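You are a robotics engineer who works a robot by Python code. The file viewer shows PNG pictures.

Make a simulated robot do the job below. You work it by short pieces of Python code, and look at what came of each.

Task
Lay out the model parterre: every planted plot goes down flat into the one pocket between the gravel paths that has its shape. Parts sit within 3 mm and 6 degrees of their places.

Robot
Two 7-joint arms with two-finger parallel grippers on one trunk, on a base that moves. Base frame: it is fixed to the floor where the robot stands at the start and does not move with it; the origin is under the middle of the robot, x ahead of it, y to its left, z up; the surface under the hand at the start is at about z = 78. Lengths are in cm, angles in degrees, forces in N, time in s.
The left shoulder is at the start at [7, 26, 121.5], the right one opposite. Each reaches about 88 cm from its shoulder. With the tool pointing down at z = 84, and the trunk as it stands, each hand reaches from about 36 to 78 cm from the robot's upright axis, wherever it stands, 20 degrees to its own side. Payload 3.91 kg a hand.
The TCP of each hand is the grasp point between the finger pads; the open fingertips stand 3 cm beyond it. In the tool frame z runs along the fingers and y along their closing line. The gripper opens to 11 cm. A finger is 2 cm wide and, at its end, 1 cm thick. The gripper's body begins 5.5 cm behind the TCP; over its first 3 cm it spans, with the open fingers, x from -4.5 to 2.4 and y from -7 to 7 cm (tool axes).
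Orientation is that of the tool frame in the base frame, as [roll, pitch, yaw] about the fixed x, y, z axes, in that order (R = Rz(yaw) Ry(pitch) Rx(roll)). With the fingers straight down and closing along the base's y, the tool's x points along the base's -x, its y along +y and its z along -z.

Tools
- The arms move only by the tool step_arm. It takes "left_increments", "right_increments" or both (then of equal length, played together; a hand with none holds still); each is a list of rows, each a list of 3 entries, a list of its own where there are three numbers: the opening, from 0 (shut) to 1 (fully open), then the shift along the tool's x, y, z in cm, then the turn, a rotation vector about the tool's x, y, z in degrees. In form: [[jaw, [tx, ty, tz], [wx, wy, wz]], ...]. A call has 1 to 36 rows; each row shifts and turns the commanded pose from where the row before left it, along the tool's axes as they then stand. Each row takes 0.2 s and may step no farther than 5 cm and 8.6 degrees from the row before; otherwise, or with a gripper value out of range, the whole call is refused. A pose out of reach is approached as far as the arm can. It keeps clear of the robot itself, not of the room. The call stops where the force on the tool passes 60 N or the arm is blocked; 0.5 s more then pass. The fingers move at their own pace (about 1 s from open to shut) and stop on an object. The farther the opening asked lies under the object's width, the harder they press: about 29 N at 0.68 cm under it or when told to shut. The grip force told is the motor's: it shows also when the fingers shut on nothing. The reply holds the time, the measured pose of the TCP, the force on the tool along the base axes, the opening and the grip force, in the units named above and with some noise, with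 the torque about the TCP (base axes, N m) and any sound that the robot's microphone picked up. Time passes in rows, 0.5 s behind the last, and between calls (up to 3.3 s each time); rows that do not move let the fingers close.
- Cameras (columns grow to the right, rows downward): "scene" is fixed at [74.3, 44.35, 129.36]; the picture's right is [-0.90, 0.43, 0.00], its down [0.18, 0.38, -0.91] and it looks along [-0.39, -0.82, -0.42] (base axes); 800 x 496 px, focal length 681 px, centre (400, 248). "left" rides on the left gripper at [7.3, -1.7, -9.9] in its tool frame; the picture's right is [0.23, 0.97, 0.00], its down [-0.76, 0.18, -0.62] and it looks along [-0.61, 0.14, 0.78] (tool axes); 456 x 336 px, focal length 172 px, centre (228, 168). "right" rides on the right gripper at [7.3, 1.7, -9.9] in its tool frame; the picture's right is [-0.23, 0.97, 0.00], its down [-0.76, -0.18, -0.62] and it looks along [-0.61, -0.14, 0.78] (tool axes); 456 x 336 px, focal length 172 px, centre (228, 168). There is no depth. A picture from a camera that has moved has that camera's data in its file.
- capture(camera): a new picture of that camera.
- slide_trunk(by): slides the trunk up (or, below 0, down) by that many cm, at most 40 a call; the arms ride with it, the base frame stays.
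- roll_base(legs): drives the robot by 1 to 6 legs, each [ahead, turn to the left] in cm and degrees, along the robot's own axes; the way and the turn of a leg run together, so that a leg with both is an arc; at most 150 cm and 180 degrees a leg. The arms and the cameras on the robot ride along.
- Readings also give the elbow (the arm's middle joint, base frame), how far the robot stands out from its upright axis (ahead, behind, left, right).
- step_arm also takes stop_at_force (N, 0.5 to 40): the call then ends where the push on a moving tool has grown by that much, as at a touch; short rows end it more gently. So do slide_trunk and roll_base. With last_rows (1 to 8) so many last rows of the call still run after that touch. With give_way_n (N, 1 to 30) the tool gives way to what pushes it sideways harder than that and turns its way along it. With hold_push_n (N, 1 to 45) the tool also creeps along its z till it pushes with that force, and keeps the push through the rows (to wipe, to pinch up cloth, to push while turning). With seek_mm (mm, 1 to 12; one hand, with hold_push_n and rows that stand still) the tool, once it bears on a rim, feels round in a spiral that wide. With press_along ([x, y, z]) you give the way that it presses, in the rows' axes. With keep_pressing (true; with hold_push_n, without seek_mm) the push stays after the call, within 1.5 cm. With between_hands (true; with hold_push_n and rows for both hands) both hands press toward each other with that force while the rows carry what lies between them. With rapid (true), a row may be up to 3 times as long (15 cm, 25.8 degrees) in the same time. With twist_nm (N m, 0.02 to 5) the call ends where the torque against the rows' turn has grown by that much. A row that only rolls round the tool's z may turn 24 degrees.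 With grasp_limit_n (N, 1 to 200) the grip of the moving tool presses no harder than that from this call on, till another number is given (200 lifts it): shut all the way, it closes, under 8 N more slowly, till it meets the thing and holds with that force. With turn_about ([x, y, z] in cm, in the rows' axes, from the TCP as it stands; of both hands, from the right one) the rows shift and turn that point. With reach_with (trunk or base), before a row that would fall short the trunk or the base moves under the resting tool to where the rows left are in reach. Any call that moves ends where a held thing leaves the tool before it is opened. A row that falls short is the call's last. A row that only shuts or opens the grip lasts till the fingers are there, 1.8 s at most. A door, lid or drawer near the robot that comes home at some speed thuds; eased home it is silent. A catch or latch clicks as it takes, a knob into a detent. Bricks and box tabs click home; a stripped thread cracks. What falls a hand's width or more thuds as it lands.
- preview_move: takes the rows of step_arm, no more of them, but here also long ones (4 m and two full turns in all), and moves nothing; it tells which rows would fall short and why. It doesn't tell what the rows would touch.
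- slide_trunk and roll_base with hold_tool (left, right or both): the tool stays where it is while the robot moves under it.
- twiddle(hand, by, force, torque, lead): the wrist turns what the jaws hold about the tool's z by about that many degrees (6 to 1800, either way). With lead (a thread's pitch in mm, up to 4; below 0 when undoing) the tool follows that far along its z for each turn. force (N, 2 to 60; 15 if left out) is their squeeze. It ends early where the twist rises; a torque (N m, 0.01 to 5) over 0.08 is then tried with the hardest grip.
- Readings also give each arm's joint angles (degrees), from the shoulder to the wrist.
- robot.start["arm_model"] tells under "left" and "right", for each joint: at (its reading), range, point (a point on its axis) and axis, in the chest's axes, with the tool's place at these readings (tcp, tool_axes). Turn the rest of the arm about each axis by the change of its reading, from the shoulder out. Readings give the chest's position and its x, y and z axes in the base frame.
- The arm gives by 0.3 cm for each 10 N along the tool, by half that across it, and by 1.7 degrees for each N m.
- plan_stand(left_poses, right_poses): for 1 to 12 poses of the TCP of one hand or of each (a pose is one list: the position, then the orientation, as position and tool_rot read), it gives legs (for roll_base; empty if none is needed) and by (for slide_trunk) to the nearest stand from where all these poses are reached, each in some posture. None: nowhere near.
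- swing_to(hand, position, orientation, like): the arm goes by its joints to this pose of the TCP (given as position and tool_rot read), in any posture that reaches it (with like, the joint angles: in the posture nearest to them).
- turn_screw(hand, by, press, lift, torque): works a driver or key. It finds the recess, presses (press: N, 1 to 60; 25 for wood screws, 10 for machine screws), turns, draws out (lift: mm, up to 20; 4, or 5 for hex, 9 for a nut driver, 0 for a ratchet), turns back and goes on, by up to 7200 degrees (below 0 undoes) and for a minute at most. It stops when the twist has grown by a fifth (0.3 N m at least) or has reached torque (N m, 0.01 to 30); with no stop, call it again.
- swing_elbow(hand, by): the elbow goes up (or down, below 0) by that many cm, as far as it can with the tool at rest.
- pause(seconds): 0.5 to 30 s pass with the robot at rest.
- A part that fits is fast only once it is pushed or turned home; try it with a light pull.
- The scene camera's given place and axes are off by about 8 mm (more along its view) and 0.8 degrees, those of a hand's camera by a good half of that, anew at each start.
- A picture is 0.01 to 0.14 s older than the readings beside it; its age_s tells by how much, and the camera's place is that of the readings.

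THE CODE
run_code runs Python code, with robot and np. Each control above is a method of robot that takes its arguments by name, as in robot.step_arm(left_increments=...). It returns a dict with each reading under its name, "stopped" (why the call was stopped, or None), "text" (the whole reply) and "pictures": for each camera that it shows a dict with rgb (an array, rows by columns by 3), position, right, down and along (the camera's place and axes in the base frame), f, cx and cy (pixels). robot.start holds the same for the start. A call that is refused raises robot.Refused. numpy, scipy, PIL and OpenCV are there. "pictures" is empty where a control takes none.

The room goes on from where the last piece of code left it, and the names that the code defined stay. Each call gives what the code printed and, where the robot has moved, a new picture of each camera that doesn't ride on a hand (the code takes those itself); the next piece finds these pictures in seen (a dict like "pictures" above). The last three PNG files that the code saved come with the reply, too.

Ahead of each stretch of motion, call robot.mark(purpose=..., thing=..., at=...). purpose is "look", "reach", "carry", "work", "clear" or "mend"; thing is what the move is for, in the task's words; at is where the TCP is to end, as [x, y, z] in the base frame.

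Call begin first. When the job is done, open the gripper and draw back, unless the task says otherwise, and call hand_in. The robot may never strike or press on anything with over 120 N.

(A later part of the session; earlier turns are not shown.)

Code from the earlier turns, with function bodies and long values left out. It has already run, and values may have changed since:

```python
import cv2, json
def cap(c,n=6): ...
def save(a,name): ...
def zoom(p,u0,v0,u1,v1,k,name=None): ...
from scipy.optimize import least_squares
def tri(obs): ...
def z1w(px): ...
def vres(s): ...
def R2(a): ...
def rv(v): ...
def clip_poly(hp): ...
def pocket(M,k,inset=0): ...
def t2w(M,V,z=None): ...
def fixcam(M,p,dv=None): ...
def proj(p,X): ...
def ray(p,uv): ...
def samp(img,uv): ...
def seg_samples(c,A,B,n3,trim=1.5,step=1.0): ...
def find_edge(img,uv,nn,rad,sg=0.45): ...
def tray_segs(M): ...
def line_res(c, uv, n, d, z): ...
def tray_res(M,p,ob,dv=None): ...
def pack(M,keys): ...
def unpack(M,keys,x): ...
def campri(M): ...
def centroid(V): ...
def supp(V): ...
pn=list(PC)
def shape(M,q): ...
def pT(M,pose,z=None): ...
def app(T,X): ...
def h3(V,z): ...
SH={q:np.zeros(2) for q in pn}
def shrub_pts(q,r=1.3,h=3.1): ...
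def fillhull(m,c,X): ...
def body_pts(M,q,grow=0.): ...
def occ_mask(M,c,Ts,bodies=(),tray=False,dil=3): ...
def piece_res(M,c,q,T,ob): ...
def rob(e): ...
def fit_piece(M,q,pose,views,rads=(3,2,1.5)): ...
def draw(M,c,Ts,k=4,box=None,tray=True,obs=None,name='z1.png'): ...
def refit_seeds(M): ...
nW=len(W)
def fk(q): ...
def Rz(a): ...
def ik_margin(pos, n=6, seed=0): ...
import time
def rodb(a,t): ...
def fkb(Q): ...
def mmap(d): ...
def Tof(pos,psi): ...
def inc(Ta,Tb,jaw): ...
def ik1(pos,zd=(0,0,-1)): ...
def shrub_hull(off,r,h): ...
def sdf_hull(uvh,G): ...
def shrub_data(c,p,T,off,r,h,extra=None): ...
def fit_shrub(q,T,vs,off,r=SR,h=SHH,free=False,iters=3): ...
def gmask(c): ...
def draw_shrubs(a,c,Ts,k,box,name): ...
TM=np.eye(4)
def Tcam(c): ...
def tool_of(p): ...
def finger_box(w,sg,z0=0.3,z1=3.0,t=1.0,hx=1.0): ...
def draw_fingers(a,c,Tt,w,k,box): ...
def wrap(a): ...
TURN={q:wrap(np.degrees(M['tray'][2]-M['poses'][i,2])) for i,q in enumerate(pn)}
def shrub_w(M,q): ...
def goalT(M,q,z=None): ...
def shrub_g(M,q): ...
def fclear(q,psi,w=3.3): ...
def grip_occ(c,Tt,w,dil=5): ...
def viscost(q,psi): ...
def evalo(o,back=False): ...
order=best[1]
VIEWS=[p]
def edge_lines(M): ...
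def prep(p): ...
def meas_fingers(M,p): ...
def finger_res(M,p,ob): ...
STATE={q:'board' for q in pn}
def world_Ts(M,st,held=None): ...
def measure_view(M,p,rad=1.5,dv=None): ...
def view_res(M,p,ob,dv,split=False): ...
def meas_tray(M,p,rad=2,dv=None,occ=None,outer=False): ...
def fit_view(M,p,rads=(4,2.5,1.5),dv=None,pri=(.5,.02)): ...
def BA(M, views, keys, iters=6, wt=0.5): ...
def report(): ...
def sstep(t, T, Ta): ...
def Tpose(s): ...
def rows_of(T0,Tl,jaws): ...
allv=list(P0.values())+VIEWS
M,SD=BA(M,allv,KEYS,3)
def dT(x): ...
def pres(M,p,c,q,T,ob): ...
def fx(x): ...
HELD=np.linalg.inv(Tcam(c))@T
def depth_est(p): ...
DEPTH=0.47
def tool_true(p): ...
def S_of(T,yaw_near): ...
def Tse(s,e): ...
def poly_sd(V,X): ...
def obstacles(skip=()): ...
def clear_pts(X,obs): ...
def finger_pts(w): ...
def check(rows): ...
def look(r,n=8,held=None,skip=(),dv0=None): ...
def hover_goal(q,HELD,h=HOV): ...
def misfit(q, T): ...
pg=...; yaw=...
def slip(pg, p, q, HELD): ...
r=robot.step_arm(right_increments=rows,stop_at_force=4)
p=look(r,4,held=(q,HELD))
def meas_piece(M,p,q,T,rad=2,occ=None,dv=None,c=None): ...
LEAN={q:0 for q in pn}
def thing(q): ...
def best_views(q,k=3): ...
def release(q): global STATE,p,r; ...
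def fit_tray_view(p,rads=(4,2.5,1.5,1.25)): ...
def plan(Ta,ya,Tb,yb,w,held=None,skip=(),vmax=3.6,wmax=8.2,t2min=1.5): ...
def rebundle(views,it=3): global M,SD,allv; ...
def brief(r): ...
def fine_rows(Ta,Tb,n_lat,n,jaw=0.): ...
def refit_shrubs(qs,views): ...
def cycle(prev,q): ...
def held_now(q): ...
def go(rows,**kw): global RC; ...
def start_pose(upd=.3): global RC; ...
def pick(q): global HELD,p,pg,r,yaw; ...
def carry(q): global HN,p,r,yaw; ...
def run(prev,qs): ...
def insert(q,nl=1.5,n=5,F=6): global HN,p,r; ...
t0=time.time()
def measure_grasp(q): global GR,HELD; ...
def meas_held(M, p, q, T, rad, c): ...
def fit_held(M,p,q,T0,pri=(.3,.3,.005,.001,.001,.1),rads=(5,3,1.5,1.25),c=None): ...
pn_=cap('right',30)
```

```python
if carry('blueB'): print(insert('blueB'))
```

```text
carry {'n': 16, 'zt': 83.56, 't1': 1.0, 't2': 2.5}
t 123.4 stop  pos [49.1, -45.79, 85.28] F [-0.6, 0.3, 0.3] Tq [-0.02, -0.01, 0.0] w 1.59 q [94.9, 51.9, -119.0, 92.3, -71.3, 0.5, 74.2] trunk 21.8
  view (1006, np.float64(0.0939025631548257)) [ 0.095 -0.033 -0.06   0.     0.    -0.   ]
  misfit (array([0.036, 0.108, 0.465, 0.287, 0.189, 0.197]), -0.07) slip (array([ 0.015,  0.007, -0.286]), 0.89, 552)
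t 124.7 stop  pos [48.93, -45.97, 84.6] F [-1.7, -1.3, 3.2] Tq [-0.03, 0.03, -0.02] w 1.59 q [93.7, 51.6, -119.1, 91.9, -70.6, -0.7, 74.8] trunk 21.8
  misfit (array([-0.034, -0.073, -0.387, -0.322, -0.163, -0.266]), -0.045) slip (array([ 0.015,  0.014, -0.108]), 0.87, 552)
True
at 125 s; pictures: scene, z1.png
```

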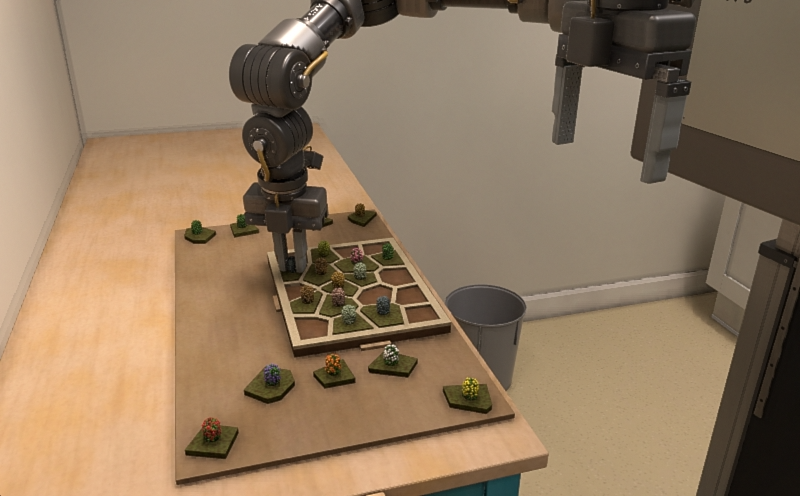

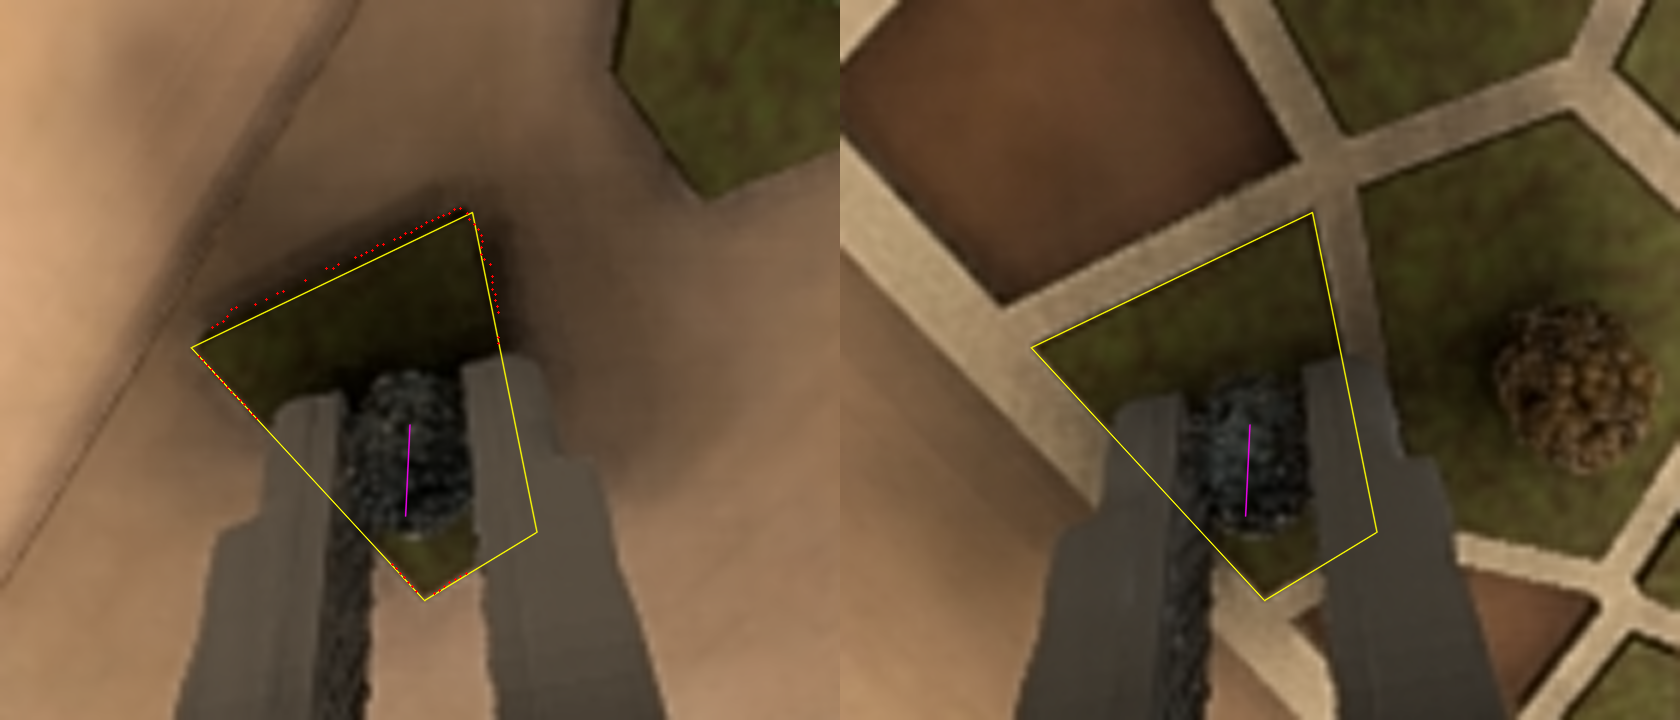

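```python
def seat_obs(v,q,T,rad):
    c=fixcam(M,v,v['dv']);V,tags,cen=shape(M,q);n,d=edge_lines(M);out=[np.zeros((0,4))];img=v['rgb'][...,0]
    if 'socc' not in v:
        held=(v['held'][0],Tcam(c)@v['held'][1]) if v.get('held') else None;Ts=world_Ts(M,v['state'],held)
        v['socc']=occ_mask(M,c,Ts,[held[0]] if held else [])|v['grip']
    for i in range(len(V)):
        A,B=V[i],V[(i+1)%len(V)];n3=T[:3,:3]@np.r_[n[tags[i]],0];mid=app(T,np.r_[(A+B)/2,0]);dv=c['position']-mid;tn=dv@n3/dv[2]
        if tn>-.2 or tn<-1.9: continue
        # the strip of gravel left visible behind the edge must be wide enough
        wv=M['dims'][3]+.04-.27*abs(tn);pw=np.linalg.norm(proj(c,mid+n3*wv)-proj(c,mid))
        if tags[i]<2*nW and pw<1.5: continue
        r=seg_samples(c,app(T,np.r_[A,0]),app(T,np.r_[B,0]),n3,trim=2.5)
        if r is None: continue
        X,uv,nn=r;s,g,ok=find_edge(img,uv,nn,rad);u=uv+s[:,None]*nn;qi=u.astype(int).clip(0,[img.shape[1]-1,img.shape[0]-1])
        ok&=(g>8)&~v['socc'][qi[:,1],qi[:,0]];out.append(np.c_[u,np.full(len(u),tags[i]),np.zeros(len(u))][ok])
    return c,np.vstack(out)
def seat_check(q,views):
    T0=goalT(M,q,M['tray'][3]-DEPTH+M['pz'][1]);x=np.zeros(6);vs=[v for v in views if v['state'][q]=='placed']
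    for rad in (3,1.5):
        dat=[(v,*seat_obs(v,q,T0@dT(x),rad)) for v in vs];dat=[d for d in dat if len(d[2])>3]
        if not dat: return None
        o=least_squares(lambda x:np.concatenate([.5*rob(pres(M,v,c,q,T0@dT(x),ob)/.3) for v,c,ob in dat]+[x/[.06,.06,.4,.1,.1,.015]]),x,x_scale=[.1,.1,.1,.02,.02,.02]);x=o.x
    sd=np.sqrt(np.diag(np.linalg.inv(o.jac.T@o.jac)));return fx(x).round(2),fx(sd).round(2),len(dat),sum(len(d[2]) for d in dat)
run('blueB',['greenA'])
for q in order:
    if STATE[q]=='placed':print(q,seat_check(q,VIEWS))
```

```text
released blueB w 3.2 F [0.6, 0.0, 0.4] None
greenA shrub [-0.16  0.09] -> [-0.01  0.1 ] 4
greenA {'n': 14, 'zt': 84.81, 't1': 2.0, 't2': 2.5}
t 129.8 stop  pos [51.08, -68.95, 83.12] F [0.2, 0.2, 1.1] Tq [0.02, 0.0, 0.01] w 1.56 q [84.2, 50.2, -128.1, 32.7, -60.4, 32.1, 22.2] trunk 21.8
  view (362, np.float64(0.1360142882325913)) [ 0.114 -0.004 -0.016  0.001  0.005 -0.   ]
  moved [0.062 0.05  0.011] sd [0.009 0.007 0.223] n 104 rms 0.08 free [ 0.058  0.056 -0.017 -0.392 -0.04   0.044] shrub in tool [-0.    0.02  3.59]
carry {'n': 16, 'zt': 83.53, 't1': 1.0, 't2': 2.5}
t 133.2 stop  pos [47.13, -50.9, 85.27] F [0.1, -0.7, 0.4] Tq [0.0, -0.02, 0.0] w 1.6 q [97.7, 61.9, -122.4, 93.0, -64.2, 2.0, -12.8] trunk 21.8
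  view (411, np.float64(0.09980612617151262)) [ 0.005  0.036  0.047 -0.002 -0.001 -0.   ]
  misfit (array([-0.039,  0.073,  0.354,  0.125, -0.353, -0.004]), -0.019) slip (array([-0.01 , -0.017,  0.243]), 0.9, 666)
t 134.4 stop  pos [47.16, -50.96, 84.48] F [1.0, -1.5, 2.3] Tq [0.02, 0.0, 0.01] w 1.6 q [96.6, 61.5, -122.5, 92.5, -63.5, 1.4, -12.7] trunk 21.8
  misfit (array([-0.043,  0.011, -0.439, -0.272, -0.14 ,  0.02 ]), -0.001) slip (array([-0.009, -0.015,  0.202]), 0.91, 666)
greenA seated
pink (array([ 0.02, -0.05, -0.  ,  0.  ,  0.1 ,  0.06]), array([0.01, 0.  , 0.  , 0.28, 0.28, 0.12]), 10, 536)
blueA (array([-0.02, -0.04, -0.  ,  0.24,  0.11, -0.11]), array([0.02, 0.02, 0.02, 0.53, 0.85, 0.4 ]), 5, 138)
limeB (array([-0.01,  0.02, -0.  ,  0.49,  0.24,  0.07]), array([0.01, 0.01, 0.01, 0.3 , 0.43, 0.16]), 8, 297)
mauve (array([ 0.03, -0.01,  0.  , -0.8 ,  0.08,  0.32]), array([0.02, 0.03, 0.04, 1.78, 1.66, 0.4 ]), 4, 104)
sageB (array([ 0.  ,  0.  ,  0.05, -0.43,  0.32,  0.  ]), array([0.06, 0.06, 0.09, 3.02, 1.14, 0.85]), 2, 14)
greenC (array([ 0.  ,  0.  ,  0.07,  0.1 , -0.68,  0.04]), array([0.06, 0.04, 0.08, 0.67, 2.33, 0.66]), 3, 87)
ochre (array([-0.03, -0.01, -0.01,  0.33,  0.1 , -0.35]), array([0.02, 0.02, 0.02, 0.9 , 1.41, 0.4 ]), 3, 88)
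sageA (array([ 0.02,  0.02,  0.  , -0.1 , -0.92, -0.24]), array([0.06, 0.05, 0.12, 2.06, 2.96, 0.79]), 2, 34)
brownC (array([-0.01,  0.01, -0.07,  0.36, -1.44, -0.17]), array([0.05, 0.06, 0.08, 3.59, 3.03, 0.76]), 2, 25)
brownB (array([ 0.01, -0.  , -0.05, -0.86, -0.78, -0.12]), array([0.04, 0.06, 0.13, 2.56, 2.16, 0.67]), 1, 33)
blueB (array([-0.  , -0.  , -0.  , -0.03, -0.64,  0.02]), array([0.06, 0.06, 0.24, 4.79, 4.88, 0.86]), 1, 7)
at 134 s; pictures: scene, z1.png
```

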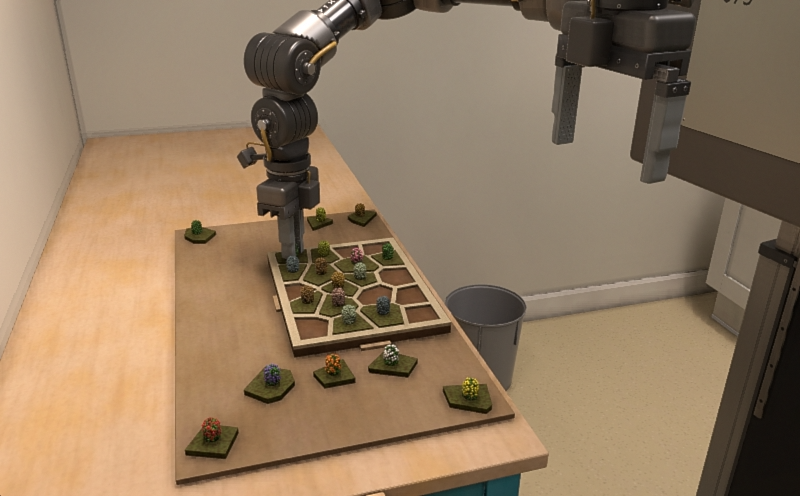

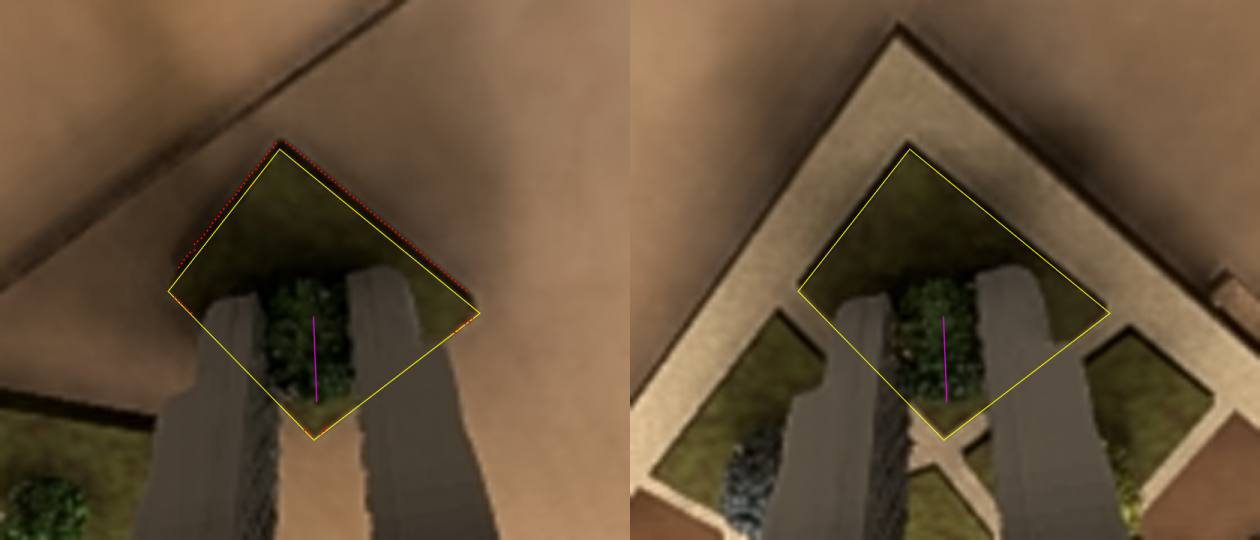

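```python
run('greenA',['greenB'])
```

```text
released greenA w 3.18 F [0.5, 0.0, -0.4] None
greenB shrub [ 0.08 -0.19] -> [ 0.17 -0.13] 4
greenB {'n': 14, 'zt': 84.71, 't1': 2.0, 't2': 2.5}
t 139.5 stop  pos [58.32, -69.25, 83.08] F [0.5, -1.2, 0.1] Tq [-0.01, 0.03, -0.03] w 1.59 q [81.4, 46.3, -123.6, 27.3, -49.8, 26.2, -63.1] trunk 21.8
numpy/_core/fromnumeric.py:3860: RuntimeWarning: Mean of empty slice.
  return _methods._mean(a, axis=axis, dtype=dtype,
numpy/_core/_methods.py:144: RuntimeWarning: invalid value encountered in scalar divide
  ret = ret.dtype.type(ret / rcount)
  view (0, np.float64(nan)) [0. 0. 0. 0. 0. 0.]
  moved [-0.075 -0.357  0.018] sd [0.012 0.011 0.468] n 67 rms 0.21 free [-0.069 -0.35  -0.078  0.026  0.314  0.342] shrub in tool [-0.02  0.13  3.62]
carry {'n': 18, 'zt': 85.94, 't1': 1.0, 't2': 2.5}
t 143.3 stop  pos [40.24, -34.22, 85.25] F [-0.4, -0.4, 0.5] Tq [0.0, -0.01, 0.0] w 1.59 q [96.4, 39.9, -125.1, 123.1, -73.8, -13.8, 85.2] trunk 21.8
  view (980, np.float64(0.12058093872612279)) [-0.037  0.07  -0.072 -0.    -0.001  0.002]
  misfit (array([-0.034, -0.004,  0.475,  0.184, -0.25 , -0.174]), 0.007) slip (array([ 0.013,  0.034, -0.676]), 0.7, 725)
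t 144.8 stop stopped in row 5 (right hand): the force on the tool changed pos [40.53, -34.16, 84.88] F [-0.3, -0.1, -0.8] Tq [0.02, 0.0, -0.01] w 1.6 q [95.6, 39.3, -125.1, 122.2, -73.9, -14.0, 84.9] trunk 21.7
  misfit (array([ 0.087,  0.014,  0.018, -0.267, -0.113, -0.164]), -0.049) slip (array([ 0.003,  0.075, -1.254]), 0.65, 725)
greenB NOT SEATED
at 145 s; pictures: scene, z1.png
```

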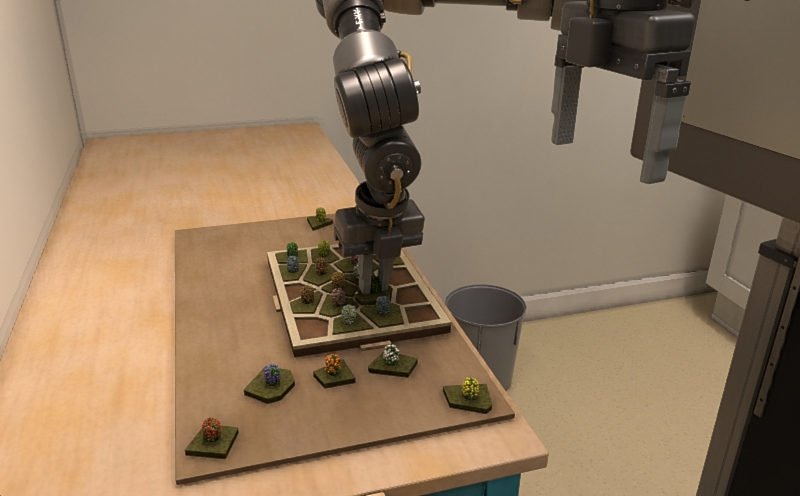

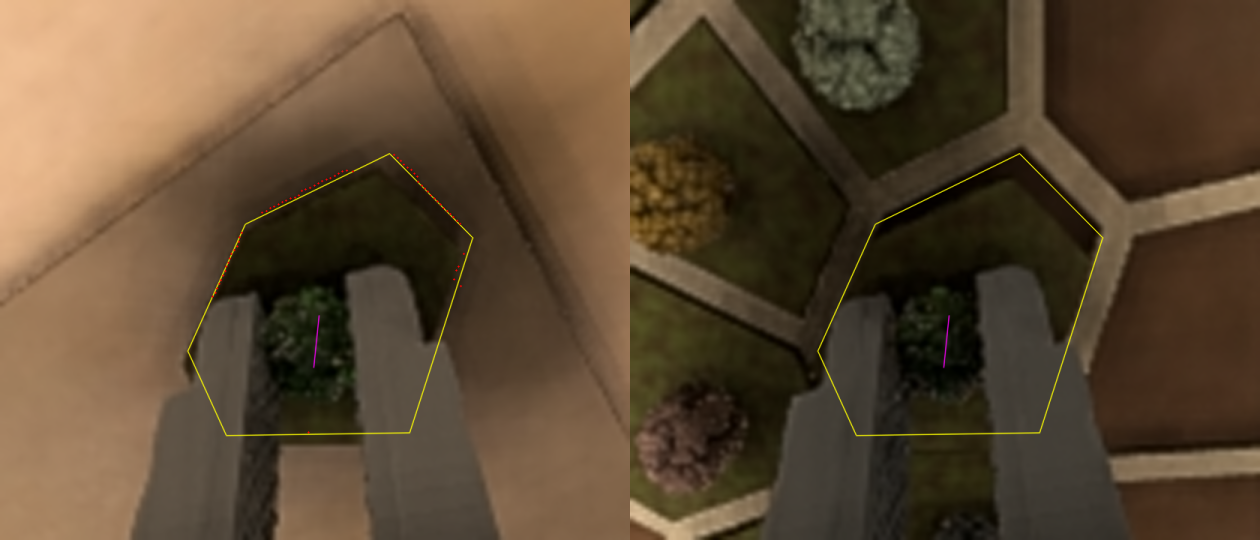

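```python
def chroma(v):
    b=v['rgb'].astype(np.float32);return np.log((b[...,0]+4)/(b[...,1]+4))
pn_=cap('right',24);p['rgb']=pn_['rgb'];p.pop('gray');prep(p)
def show(v):
    a=255*(np.clip(zoom(v,165,75,295,185,6),0,255)/255.)**.5
    c=zoom({'rgb':np.repeat(((chroma(v)+.15)*450)[...,None],3,2)},165,75,295,185,6);return np.vstack([a,c])
save(np.hstack([show(pg),show(p)]),'z1.png')
```

```text
at 145 s; pictures: z1.png
```

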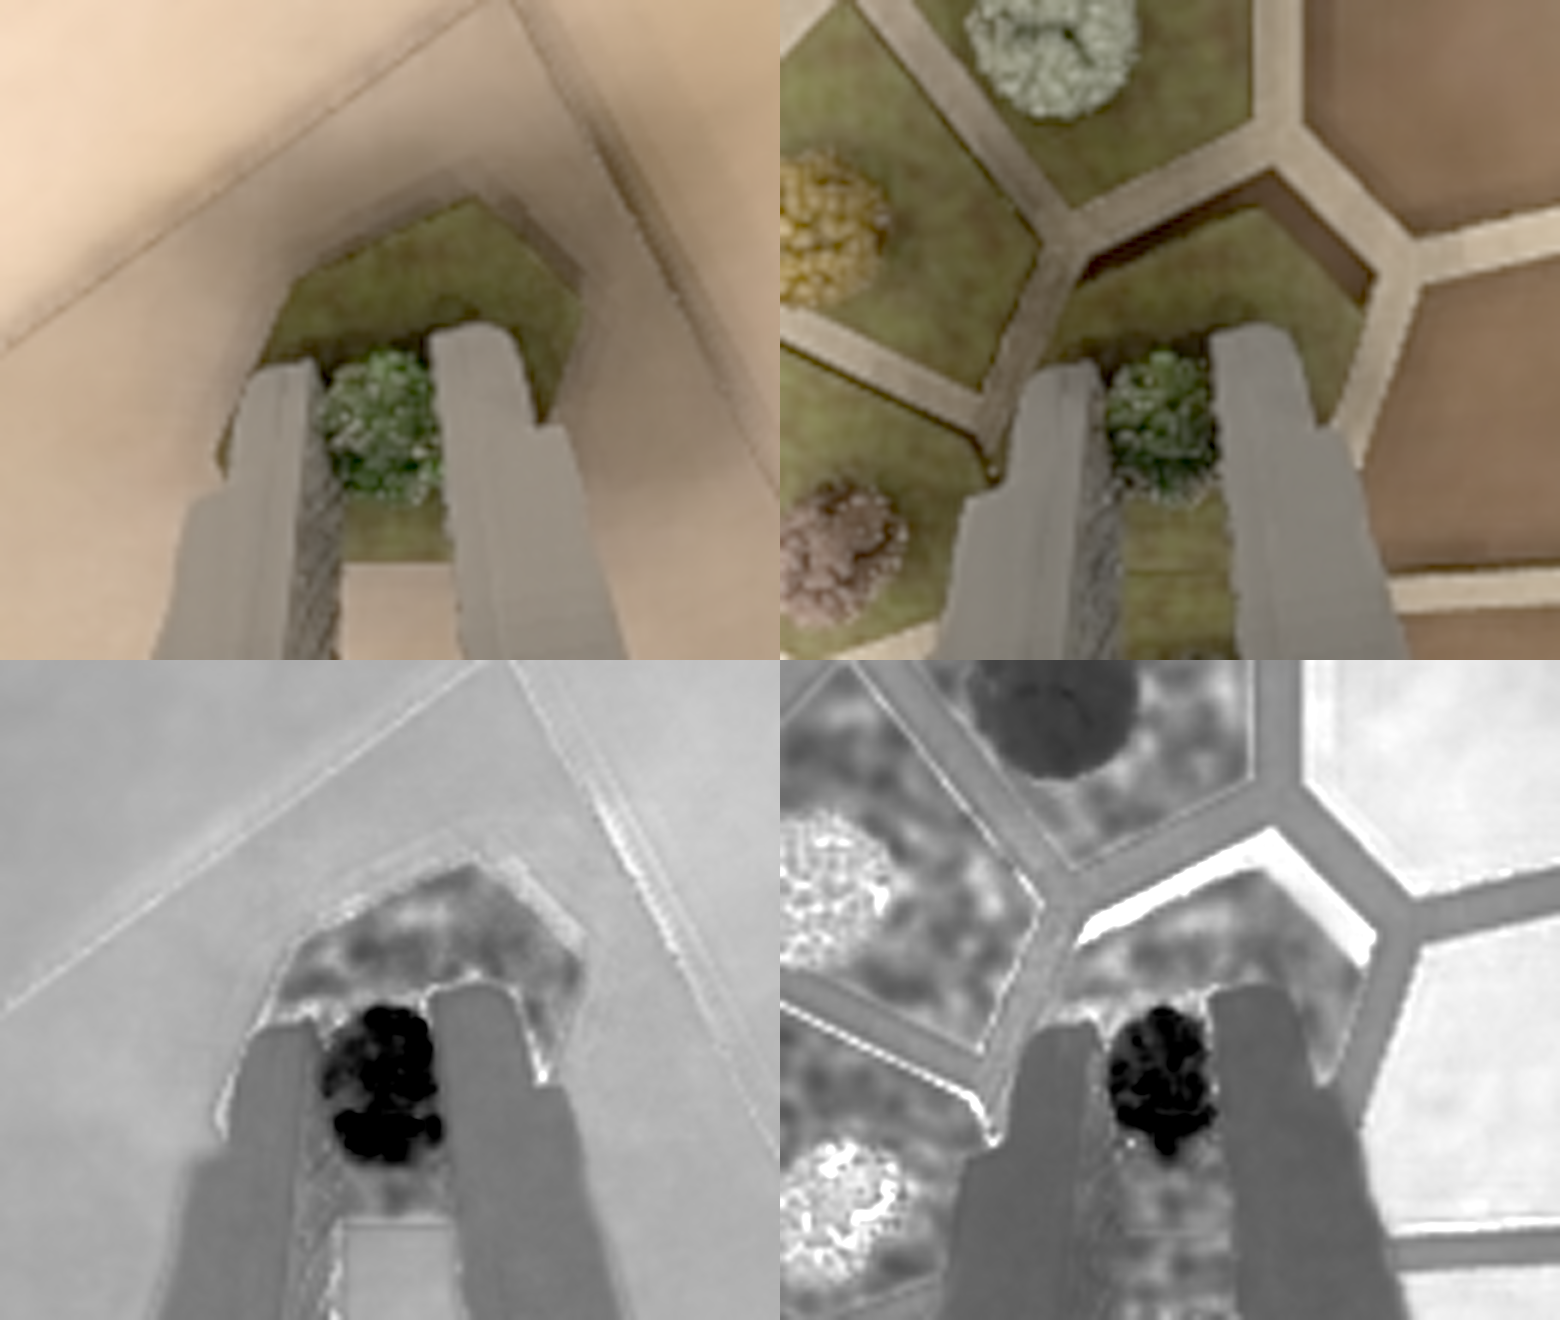

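```python
q='greenB';ph=VIEWS[-1]
def meas_col(v,q,T,rad,c,onboard):
    # top edges only; colour edge where the ground is brown, brightness edge where it is gravel
    V,tags,cen=shape(M,q);out=[];ch=chroma(v);img=v['rgb'][...,0]
    occ=grip_occ(c,Tcam(c)@np.linalg.inv(TM@dT(M['cam_right'])),v['w'],3);m=np.zeros(occ.shape,np.uint8);fillhull(m,c,app(T,shrub_hull(SH[q],1.05,2.7)));occ|=m>0;n,d=edge_lines(M)
    for i in range(len(V)):
        A,B=V[i],V[(i+1)%len(V)];n3=T[:3,:3]@np.r_[n[tags[i]],0];r_=seg_samples(c,app(T,np.r_[A,0]),app(T,np.r_[B,0]),n3)
        if r_ is None: continue
        X,uv,nn=r_;s1,g1,ok1=find_edge(ch,uv,nn,rad);s2,g2,ok2=find_edge(img,uv,nn,rad)
        br=ok2&(g2>.25*samp(img,uv+s2[:,None]*nn));s=np.where(br,s2,s1);ok=br|(ok1&(g1>.05));u=uv+s[:,None]*nn;qi=u.astype(int);ok&=~occ[qi[:,1],qi[:,0]]
        out.append(np.c_[u,np.full(len(u),tags[i]),np.zeros(len(u))][ok])
    return np.vstack(out)
def fit_col(v,q,T0,pri,rads=(3,2,1.5)):
    c=fixcam(M,v,v['dv']);x=np.zeros(6);pri=np.array(pri)
    for rad in rads:
        ob=meas_col(v,q,T0@dT(x),rad,c,0);o=least_squares(lambda x:np.r_[.5*rob(piece_res(M,c,q,T0@dT(x),ob)/.3),x/pri],x,x_scale=[.1,.1,.1,.02,.02,.02]);x=o.x
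    T=T0@dT(x);return T,x,ob,piece_res(M,c,q,T,ob),np.sqrt(np.diag(np.linalg.inv(o.jac.T@o.jac)))
cg=fixcam(M,pg,pg['dv']);T,x,ob,rr,sd=fit_col(pg,q,pT(M,M['poses'][pn.index(q)]),(.3,.3,.06,.002,.002,.02));print('grasp',fx(x),fx(sd),len(rr),rr.std().round(2))
H1=np.linalg.inv(Tcam(cg))@T;ims=[draw(M,cg,{q:T},6,(175,90,280,185),tray=False,obs=ob,name=None)]
print('shrub in tool',(TM@dT(M['cam_right'])@H1@np.r_[SH[q],0,1]).round(2))
for v in (ph,p):
    c=fixcam(M,v,v['dv']);print('slip',slip(pg,v,q,H1))
    for pri in [(.3,.3,.2,.15,.03,.04),(.3,.3,.03,.003,.003,.03)]:
        T,x,ob,rr,sd=fit_col(v,q,Tcam(c)@H1,pri);print(fx(x),fx(sd),len(rr),rr.std().round(2),misfit(q,T))
    ims.append(draw(M,c,{q:T},6,(175,90,280,185),tray=False,obs=ob,name=None))
    # shift of the shrub's top between the pictures
    a=pg['gray'][133:156,221:236].astype(np.float32);b=v['gray'][128:161,216:241].astype(np.float32)
    mt=cv2.matchTemplate(cv2.resize(b,None,fx=4,fy=4,interpolation=cv2.INTER_CUBIC),cv2.resize(a,None,fx=4,fy=4,interpolation=cv2.INTER_CUBIC),cv2.TM_CCOEFF_NORMED);j=np.unravel_index(mt.argmax(),mt.shape);print('shrub shift px (u,v)',j[1]/4-5,j[0]/4-5,mt.max())
save(255*(np.hstack(ims)/255.)**.6,'z1.png')
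print('tool axes in plot frame',(np.linalg.inv(TM@dT(M['cam_right'])@H1))[:3,:3].round(2))
```

```text
grasp [ 0.111 -0.09  -0.037  0.002 -0.001  0.252] [0.014 0.014 0.039 0.114 0.114 0.566] 84 0.44
shrub in tool [-0.27 -0.08  3.6   1.  ]
slip (array([ 0.01 ,  0.006, -0.226]), 0.93, 610)
[ 0.011 -0.026  0.028 -0.793  0.844  0.226] [0.015 0.024 0.116 4.928 1.49  0.669] 84 0.35 (array([ 0.156,  0.227,  0.467, -0.607,  0.591,  0.285]), -0.205)
[ 0.011 -0.021  0.003  0.     0.013 -0.014] [0.013 0.012 0.029 0.172 0.171 0.516] 83 0.35 (array([ 0.166,  0.242,  0.443,  0.186, -0.239,  0.045]), -0.213)
shrub shift px (u,v) 0.5 0.0 0.5085682
slip (array([ 0.017,  0.023, -0.73 ]), 0.89, 610)
[ 0.03   0.042  0.131  3.991  1.695 -0.908] [0.015 0.024 0.145 7.452 1.572 0.651] 75 0.37 (array([ 0.281,  0.373,  0.111,  3.726,  1.581, -0.838]), -0.372)
[ 0.035  0.043  0.002  0.005  0.016 -0.69 ] [0.015 0.012 0.03  0.172 0.172 0.574] 74 0.45 (array([ 0.308,  0.322, -0.018, -0.26 , -0.099, -0.621]), -0.35)
shrub shift px (u,v) 0.25 -0.5 0.6053464
tool axes in plot frame [[ 0.09 -1.    0.02]
 [-0.97 -0.09 -0.22]
 [ 0.22 -0.   -0.97]]
at 145 s; pictures: z1.png
```

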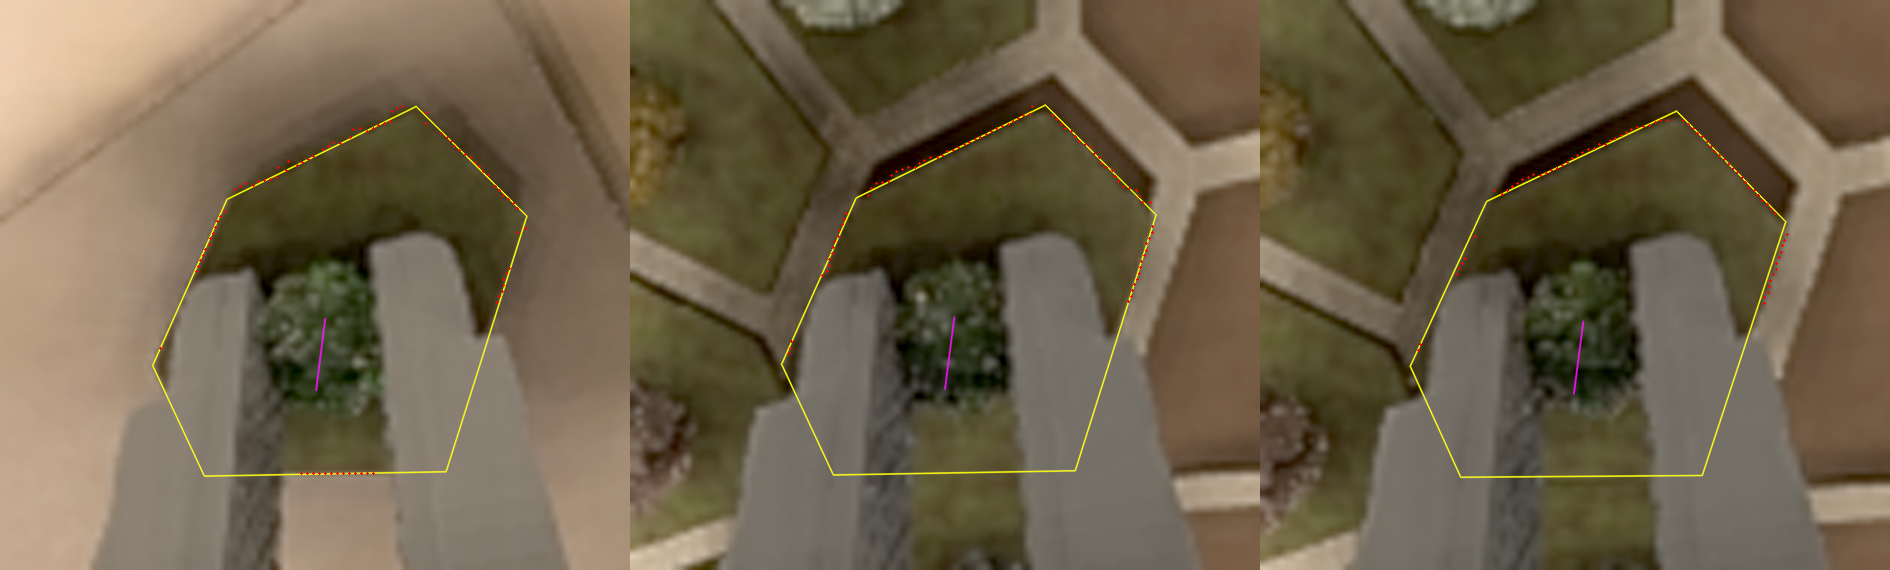

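```python
HELD=H1;c=fixcam(M,p,p['dv']);T,x,ob,rr,sd=fit_col(p,q,Tcam(c)@H1,(.3,.3,.03,.003,.003,.01));HN=np.linalg.inv(Tcam(c))@T;print(fx(x),misfit(q,T))
Ta=tool_true(p);Tb=hover_goal(q,HN,.22);sa,ea=S_of(Ta,yaw);sb,eb=S_of(Tb,yaw)
Tl=[]
for a,b in [(0.1,.8),(.6,1),(1,1)]:
    s=sa+(sb-sa)*a*.95;s[2]=sa[2]+(sb[2]-sa[2])*b;Tl.append(Tse(s,ea+(eb-ea)*a*.5))
robot.mark(purpose='mend',thing=thing(q),at=hover_goal(q,HN,-DEPTH)[:3,3].tolist())
r=go(rows_of(Ta,Tl,[0]*3),stop_at_force=5);brief(r)
p=look(r,20,held=(q,HN));print(fit_tray_view(p));c=fixcam(M,p,p['dv'])
print(misfit(q,Tcam(c)@HN),slip(pg,p,q,H1))
T,x,ob,rr,sd=fit_col(p,q,Tcam(c)@HN,(.05,.05,.03,.003,.003,.01),(1.5,1.25));print(fx(x),fx(sd),len(rr),rr.std().round(2),misfit(q,T))
save(255*(np.hstack([draw(M,c,{q:Tcam(c)@HN},7,(175,90,280,185),tray=False,obs=ob,name=None),np.clip(zoom(c,175,90,280,185,7),0,255)])/255.)**.6,'z1.png')
```

```text
[ 0.032  0.045  0.002  0.004  0.015 -0.255] (array([ 0.306,  0.325, -0.018, -0.261, -0.099, -0.186]), -0.335)
t 145.9 stop  pos [40.01, -34.48, 85.0] F [-0.3, 0.7, -0.6] Tq [0.0, 0.01, 0.02] w 1.6 q [95.9, 40.2, -125.1, 123.1, -73.9, -14.2, 84.6] trunk 21.7
(945, np.float64(0.13014605697239437))
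(array([-0.058,  0.014,  0.148,  0.153,  0.096,  0.157]), -0.022) (array([ 0.016,  0.023, -0.792]), 0.9, 610)
[-0.029 -0.027  0.004 -0.003 -0.012 -0.319] [0.013 0.011 0.029 0.172 0.171 0.411] 86 0.4 (array([-0.088, -0.014,  0.152,  0.151,  0.084, -0.162]), -0.04)
at 146 s; pictures: scene, z1.png
```

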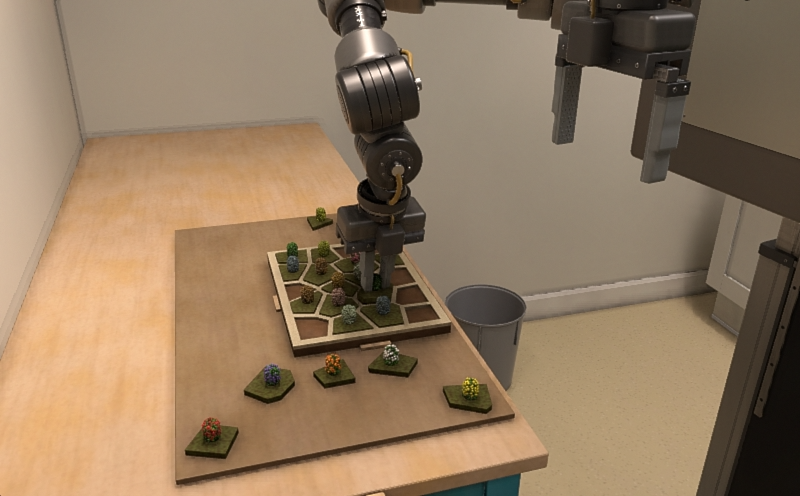

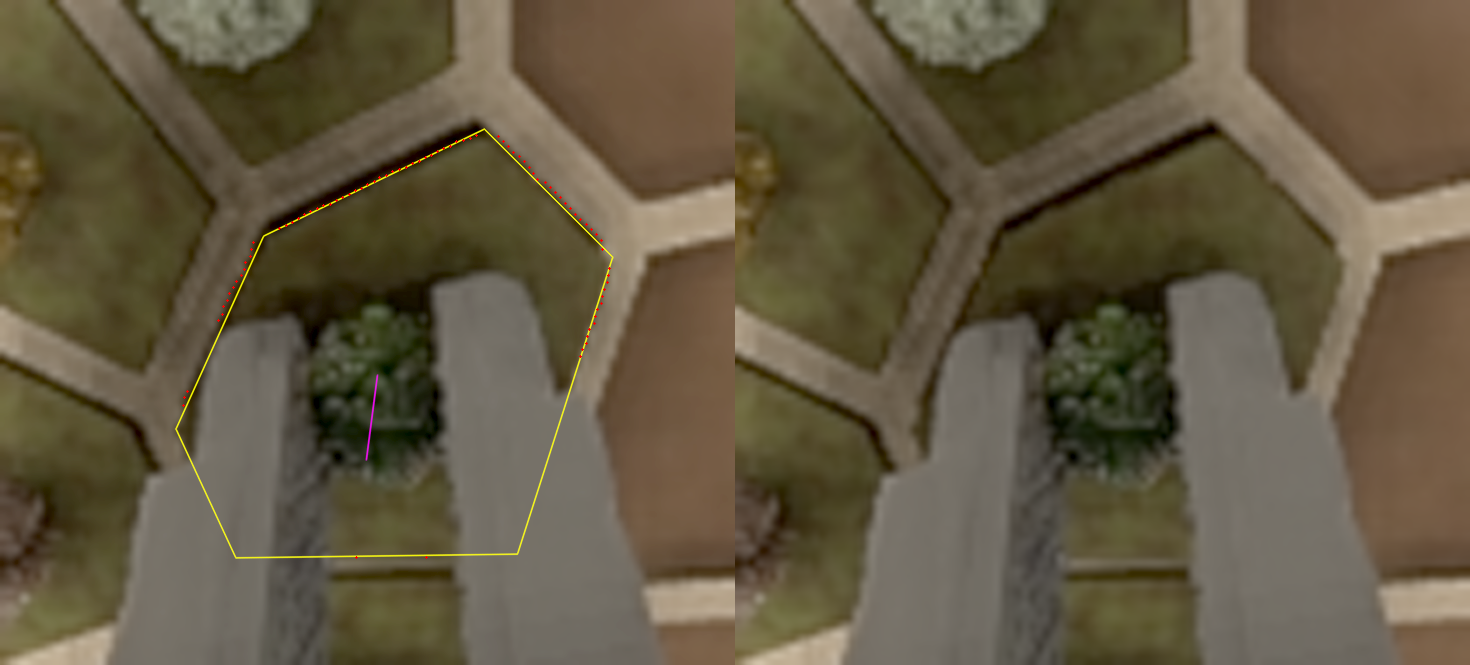

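```python
HELD=HN;pg=p
print(insert(q,1,4))
c=fixcam(M,p,p['dv']);save(255*(np.hstack([draw(M,c,{q:Tcam(c)@HN},7,(175,90,280,185),tray=False,name=None),np.clip(zoom(c,175,90,280,185,7),0,255)])/255.)**.6,'z1.png')
```

```text
t 146.9 stop  pos [40.24, -34.51, 84.52] F [2.4, -0.3, 4.1] Tq [-0.08, -0.02, 0.05] w 1.59 q [95.1, 40.2, -125.2, 122.5, -73.6, -14.8, 84.1] trunk 21.7
  misfit (array([ 0.027, -0.031, -0.323, -0.013, -0.068,  0.123]), 0.0) slip (array([-0.013,  0.003, -0.067]), 0.98, 582)
False
at 147 s; pictures: scene, z1.png
```

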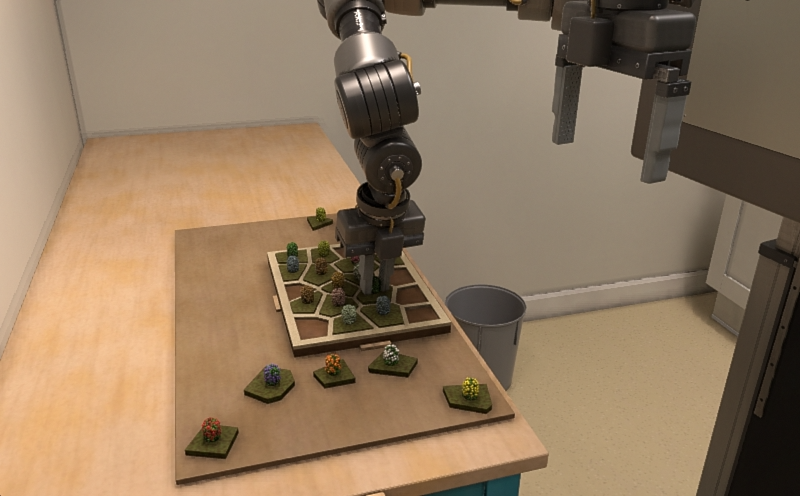

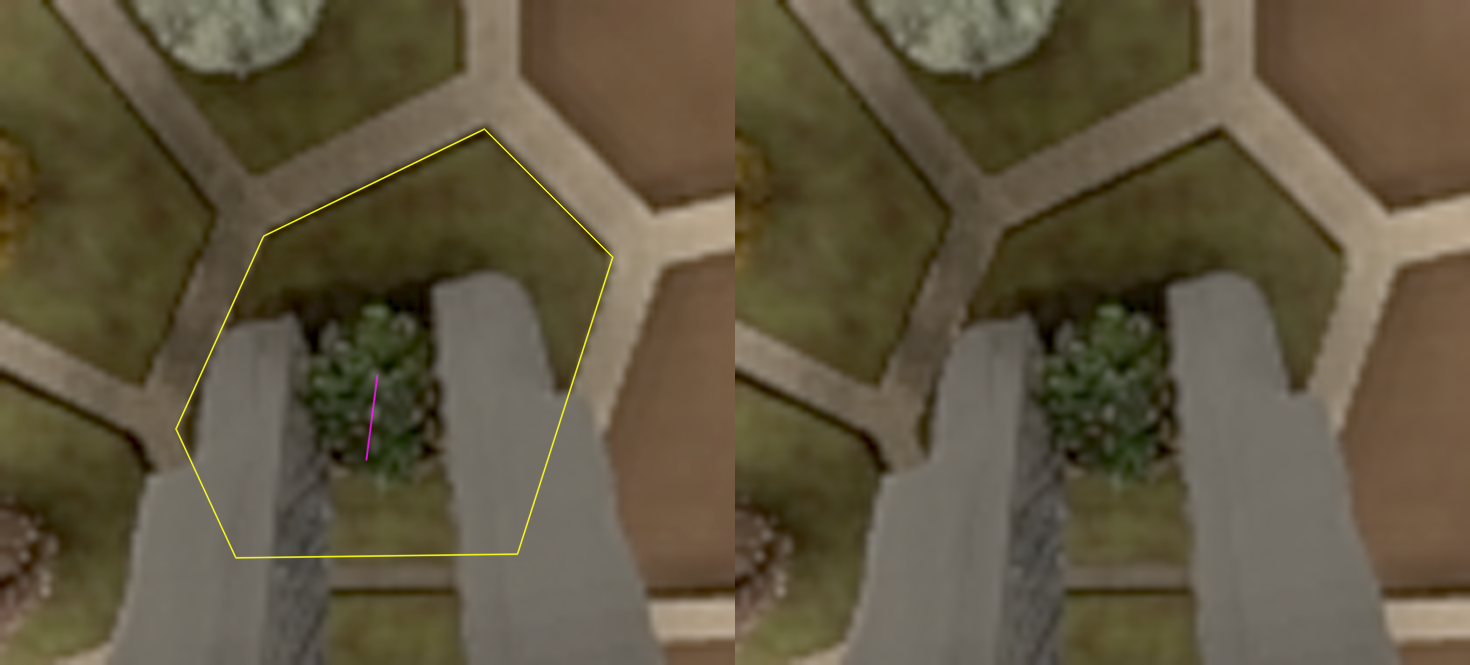

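```python
pb=p;release('greenB');pn_=cap('right',16);p['rgb']=pn_['rgb'];p.pop('gray');prep(p);c=fixcam(M,p,p['dv'])
G=goalT(M,q,M['tray'][3]-DEPTH+M['pz'][1])
T,x,ob,rr,sd=fit_col(p,q,G,(.05,.05,.3,.1,.05,.01),(1.5,1.25));print(fx(x),fx(sd),len(rr),rr.std().round(2))
cs=cap('scene',4);cs=fixcam(M,cs)
a=255*(np.hstack([draw(M,c,{q:G},7,(175,90,280,185),tray=False,name=None),np.clip(zoom(c,175,90,280,185,7),0,255)])/255.)**.6;save(a,'z1.png')
save(255*(np.hstack([draw(M,cs,{q:G},10,(335,262,410,330),tray=False,name=None),np.clip(zoom(cs,335,262,410,330,10),0,255)])/255.)**.6,'z2.png')
```

```text
released greenB w 3.21 F [0.6, 0.3, -0.7] None
[-0.011 -0.055  0.006  4.811  0.224 -0.096] [0.011 0.017 0.1   2.058 1.559 0.369] 105 0.19
at 148 s; pictures: scene, z1.png, z2.png
```

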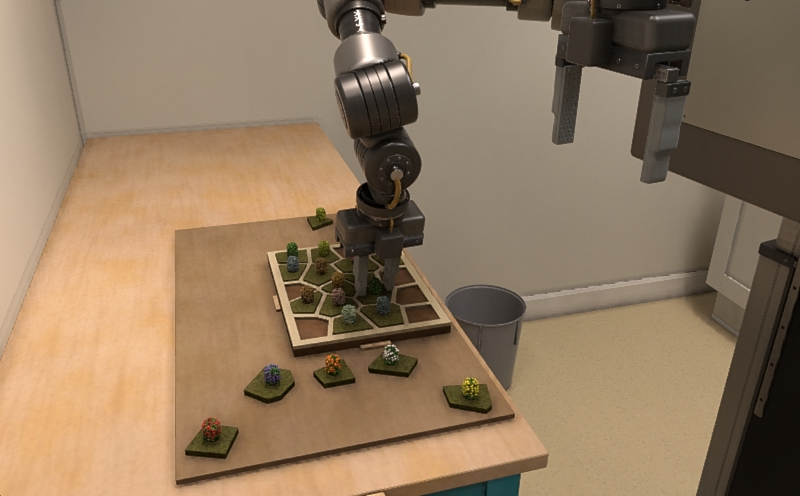

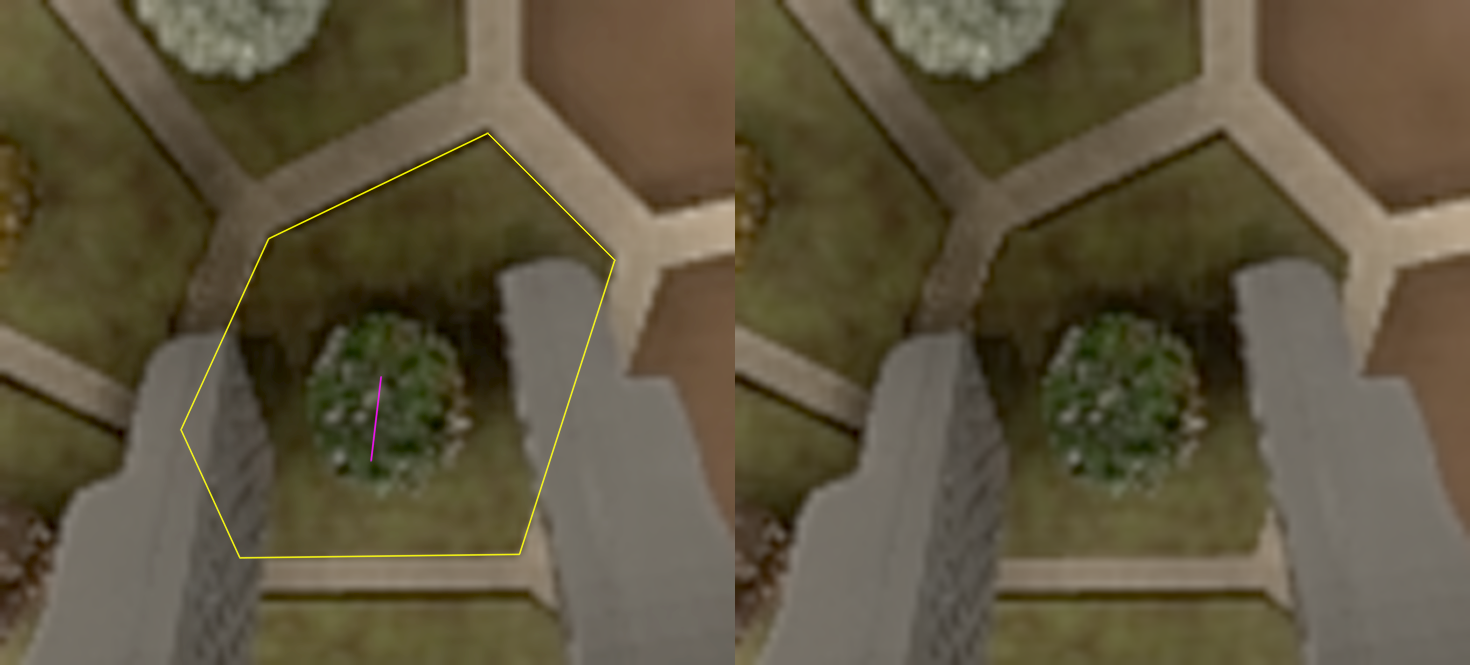

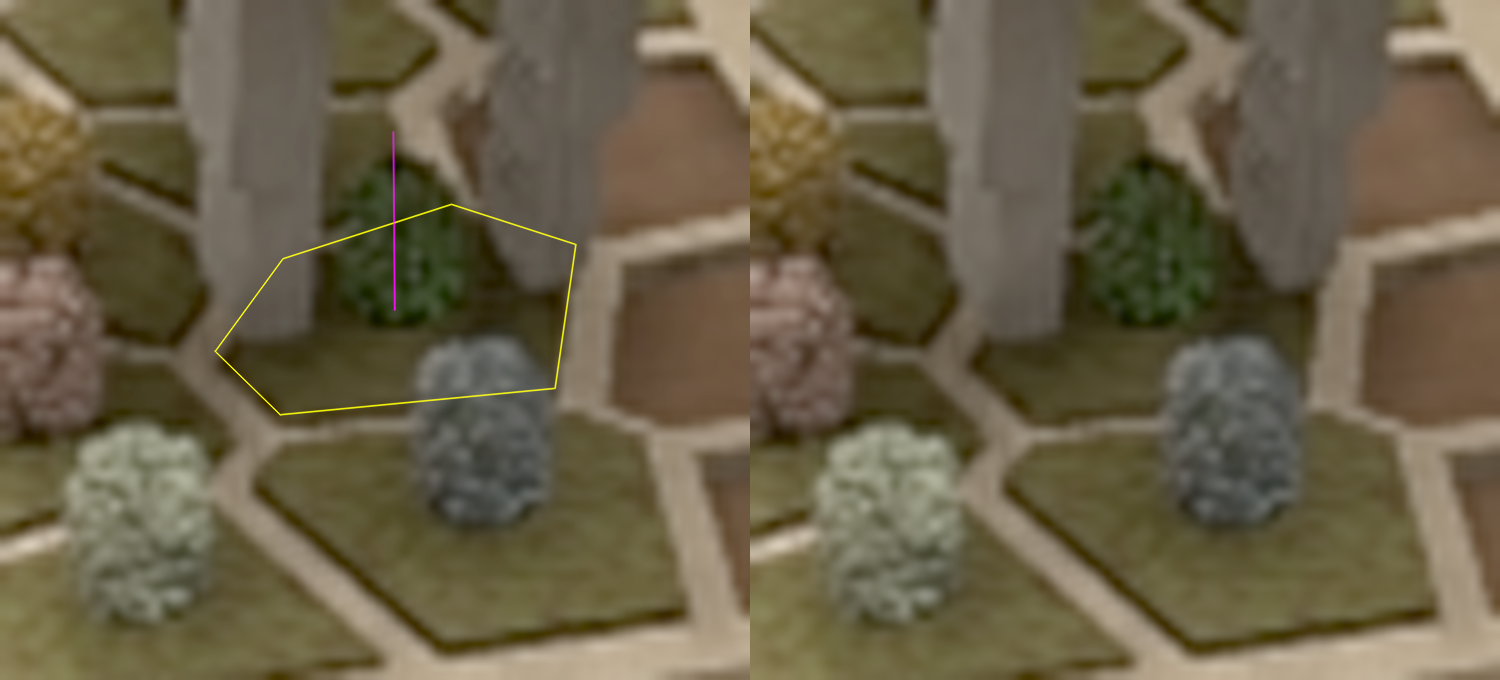

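```python
def measure_grasp(q):
    global HELD,GR
    T0=pT(M,M['poses'][pn.index(q)]);c=fixcam(M,p,p['dv']);V=h3(shape(M,q)[0],0)
    Tc,xc,obc,rc,sdc=fit_col(p,q,T0,(.3,.3,.005,.001,.001,.01),(4,2.5,1.5))
    T1=T0@dT(np.r_[xc[:2],0,0,0,0]);T,x,ob,rr,sd=fit_held(M,p,q,T1,(.1,.1,.005,.001,.001,.01),(1.75,1.25,1.25))
    dis=np.linalg.norm(app(T,V)-app(Tc,V),axis=1).max();x[:2]+=xc[:2]
    HELD=np.linalg.inv(Tcam(c))@T;it=(np.linalg.inv(tool_true(p))@T@np.r_[SH[q],0,1])[:3]
    print('  moved',fx(x)[[0,1,5]],'by colour',fx(xc)[[0,1,5]],'dis',dis.round(3),'sd',fx(sd)[[0,1,5]],'n',len(rr),'rms',(1.48*np.median(np.abs(rr))).round(2),'shrub in tool',it.round(2))
    GR=(255*(draw(M,c,{q:T},6,(160,70,300,190),obs=ob,name=None)/255.)**.7);save(GR,'z1.png')
    return r['stopped'] is None and 1.3<r['right_width']<2 and len(rr)>50 and np.median(np.abs(rr))<.2 and np.abs(x[:2]).max()<.35 and dis<.12
run(None,['red'])
```

```text
red shrub [ 0.06 -0.07] -> [ 0.03 -0.01] 2
red {'n': 17, 'zt': 84.8, 't1': 2.0, 't2': 2.5}
t 152.6 stop  pos [67.21, -15.89, 82.85] F [0.6, 0.5, 0.7] Tq [0.0, -0.04, 0.0] w 1.59 q [85.8, -2.8, -130.7, 33.5, -61.2, 30.0, 25.7] trunk 21.7
  view (527, np.float64(0.1180321407627947)) [ 0.049 -0.103 -0.03  -0.004 -0.    -0.   ]
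  moved [0.018 0.044 0.137] by colour [ 0.184 -0.128  0.225] dis 0.243 sd [0.008 0.008 0.263] n 90 rms 0.08 shrub in tool [-0.06 -0.02  3.35]
PICK CHECK FAILED red
at 153 s; pictures: scene, z1.png
```

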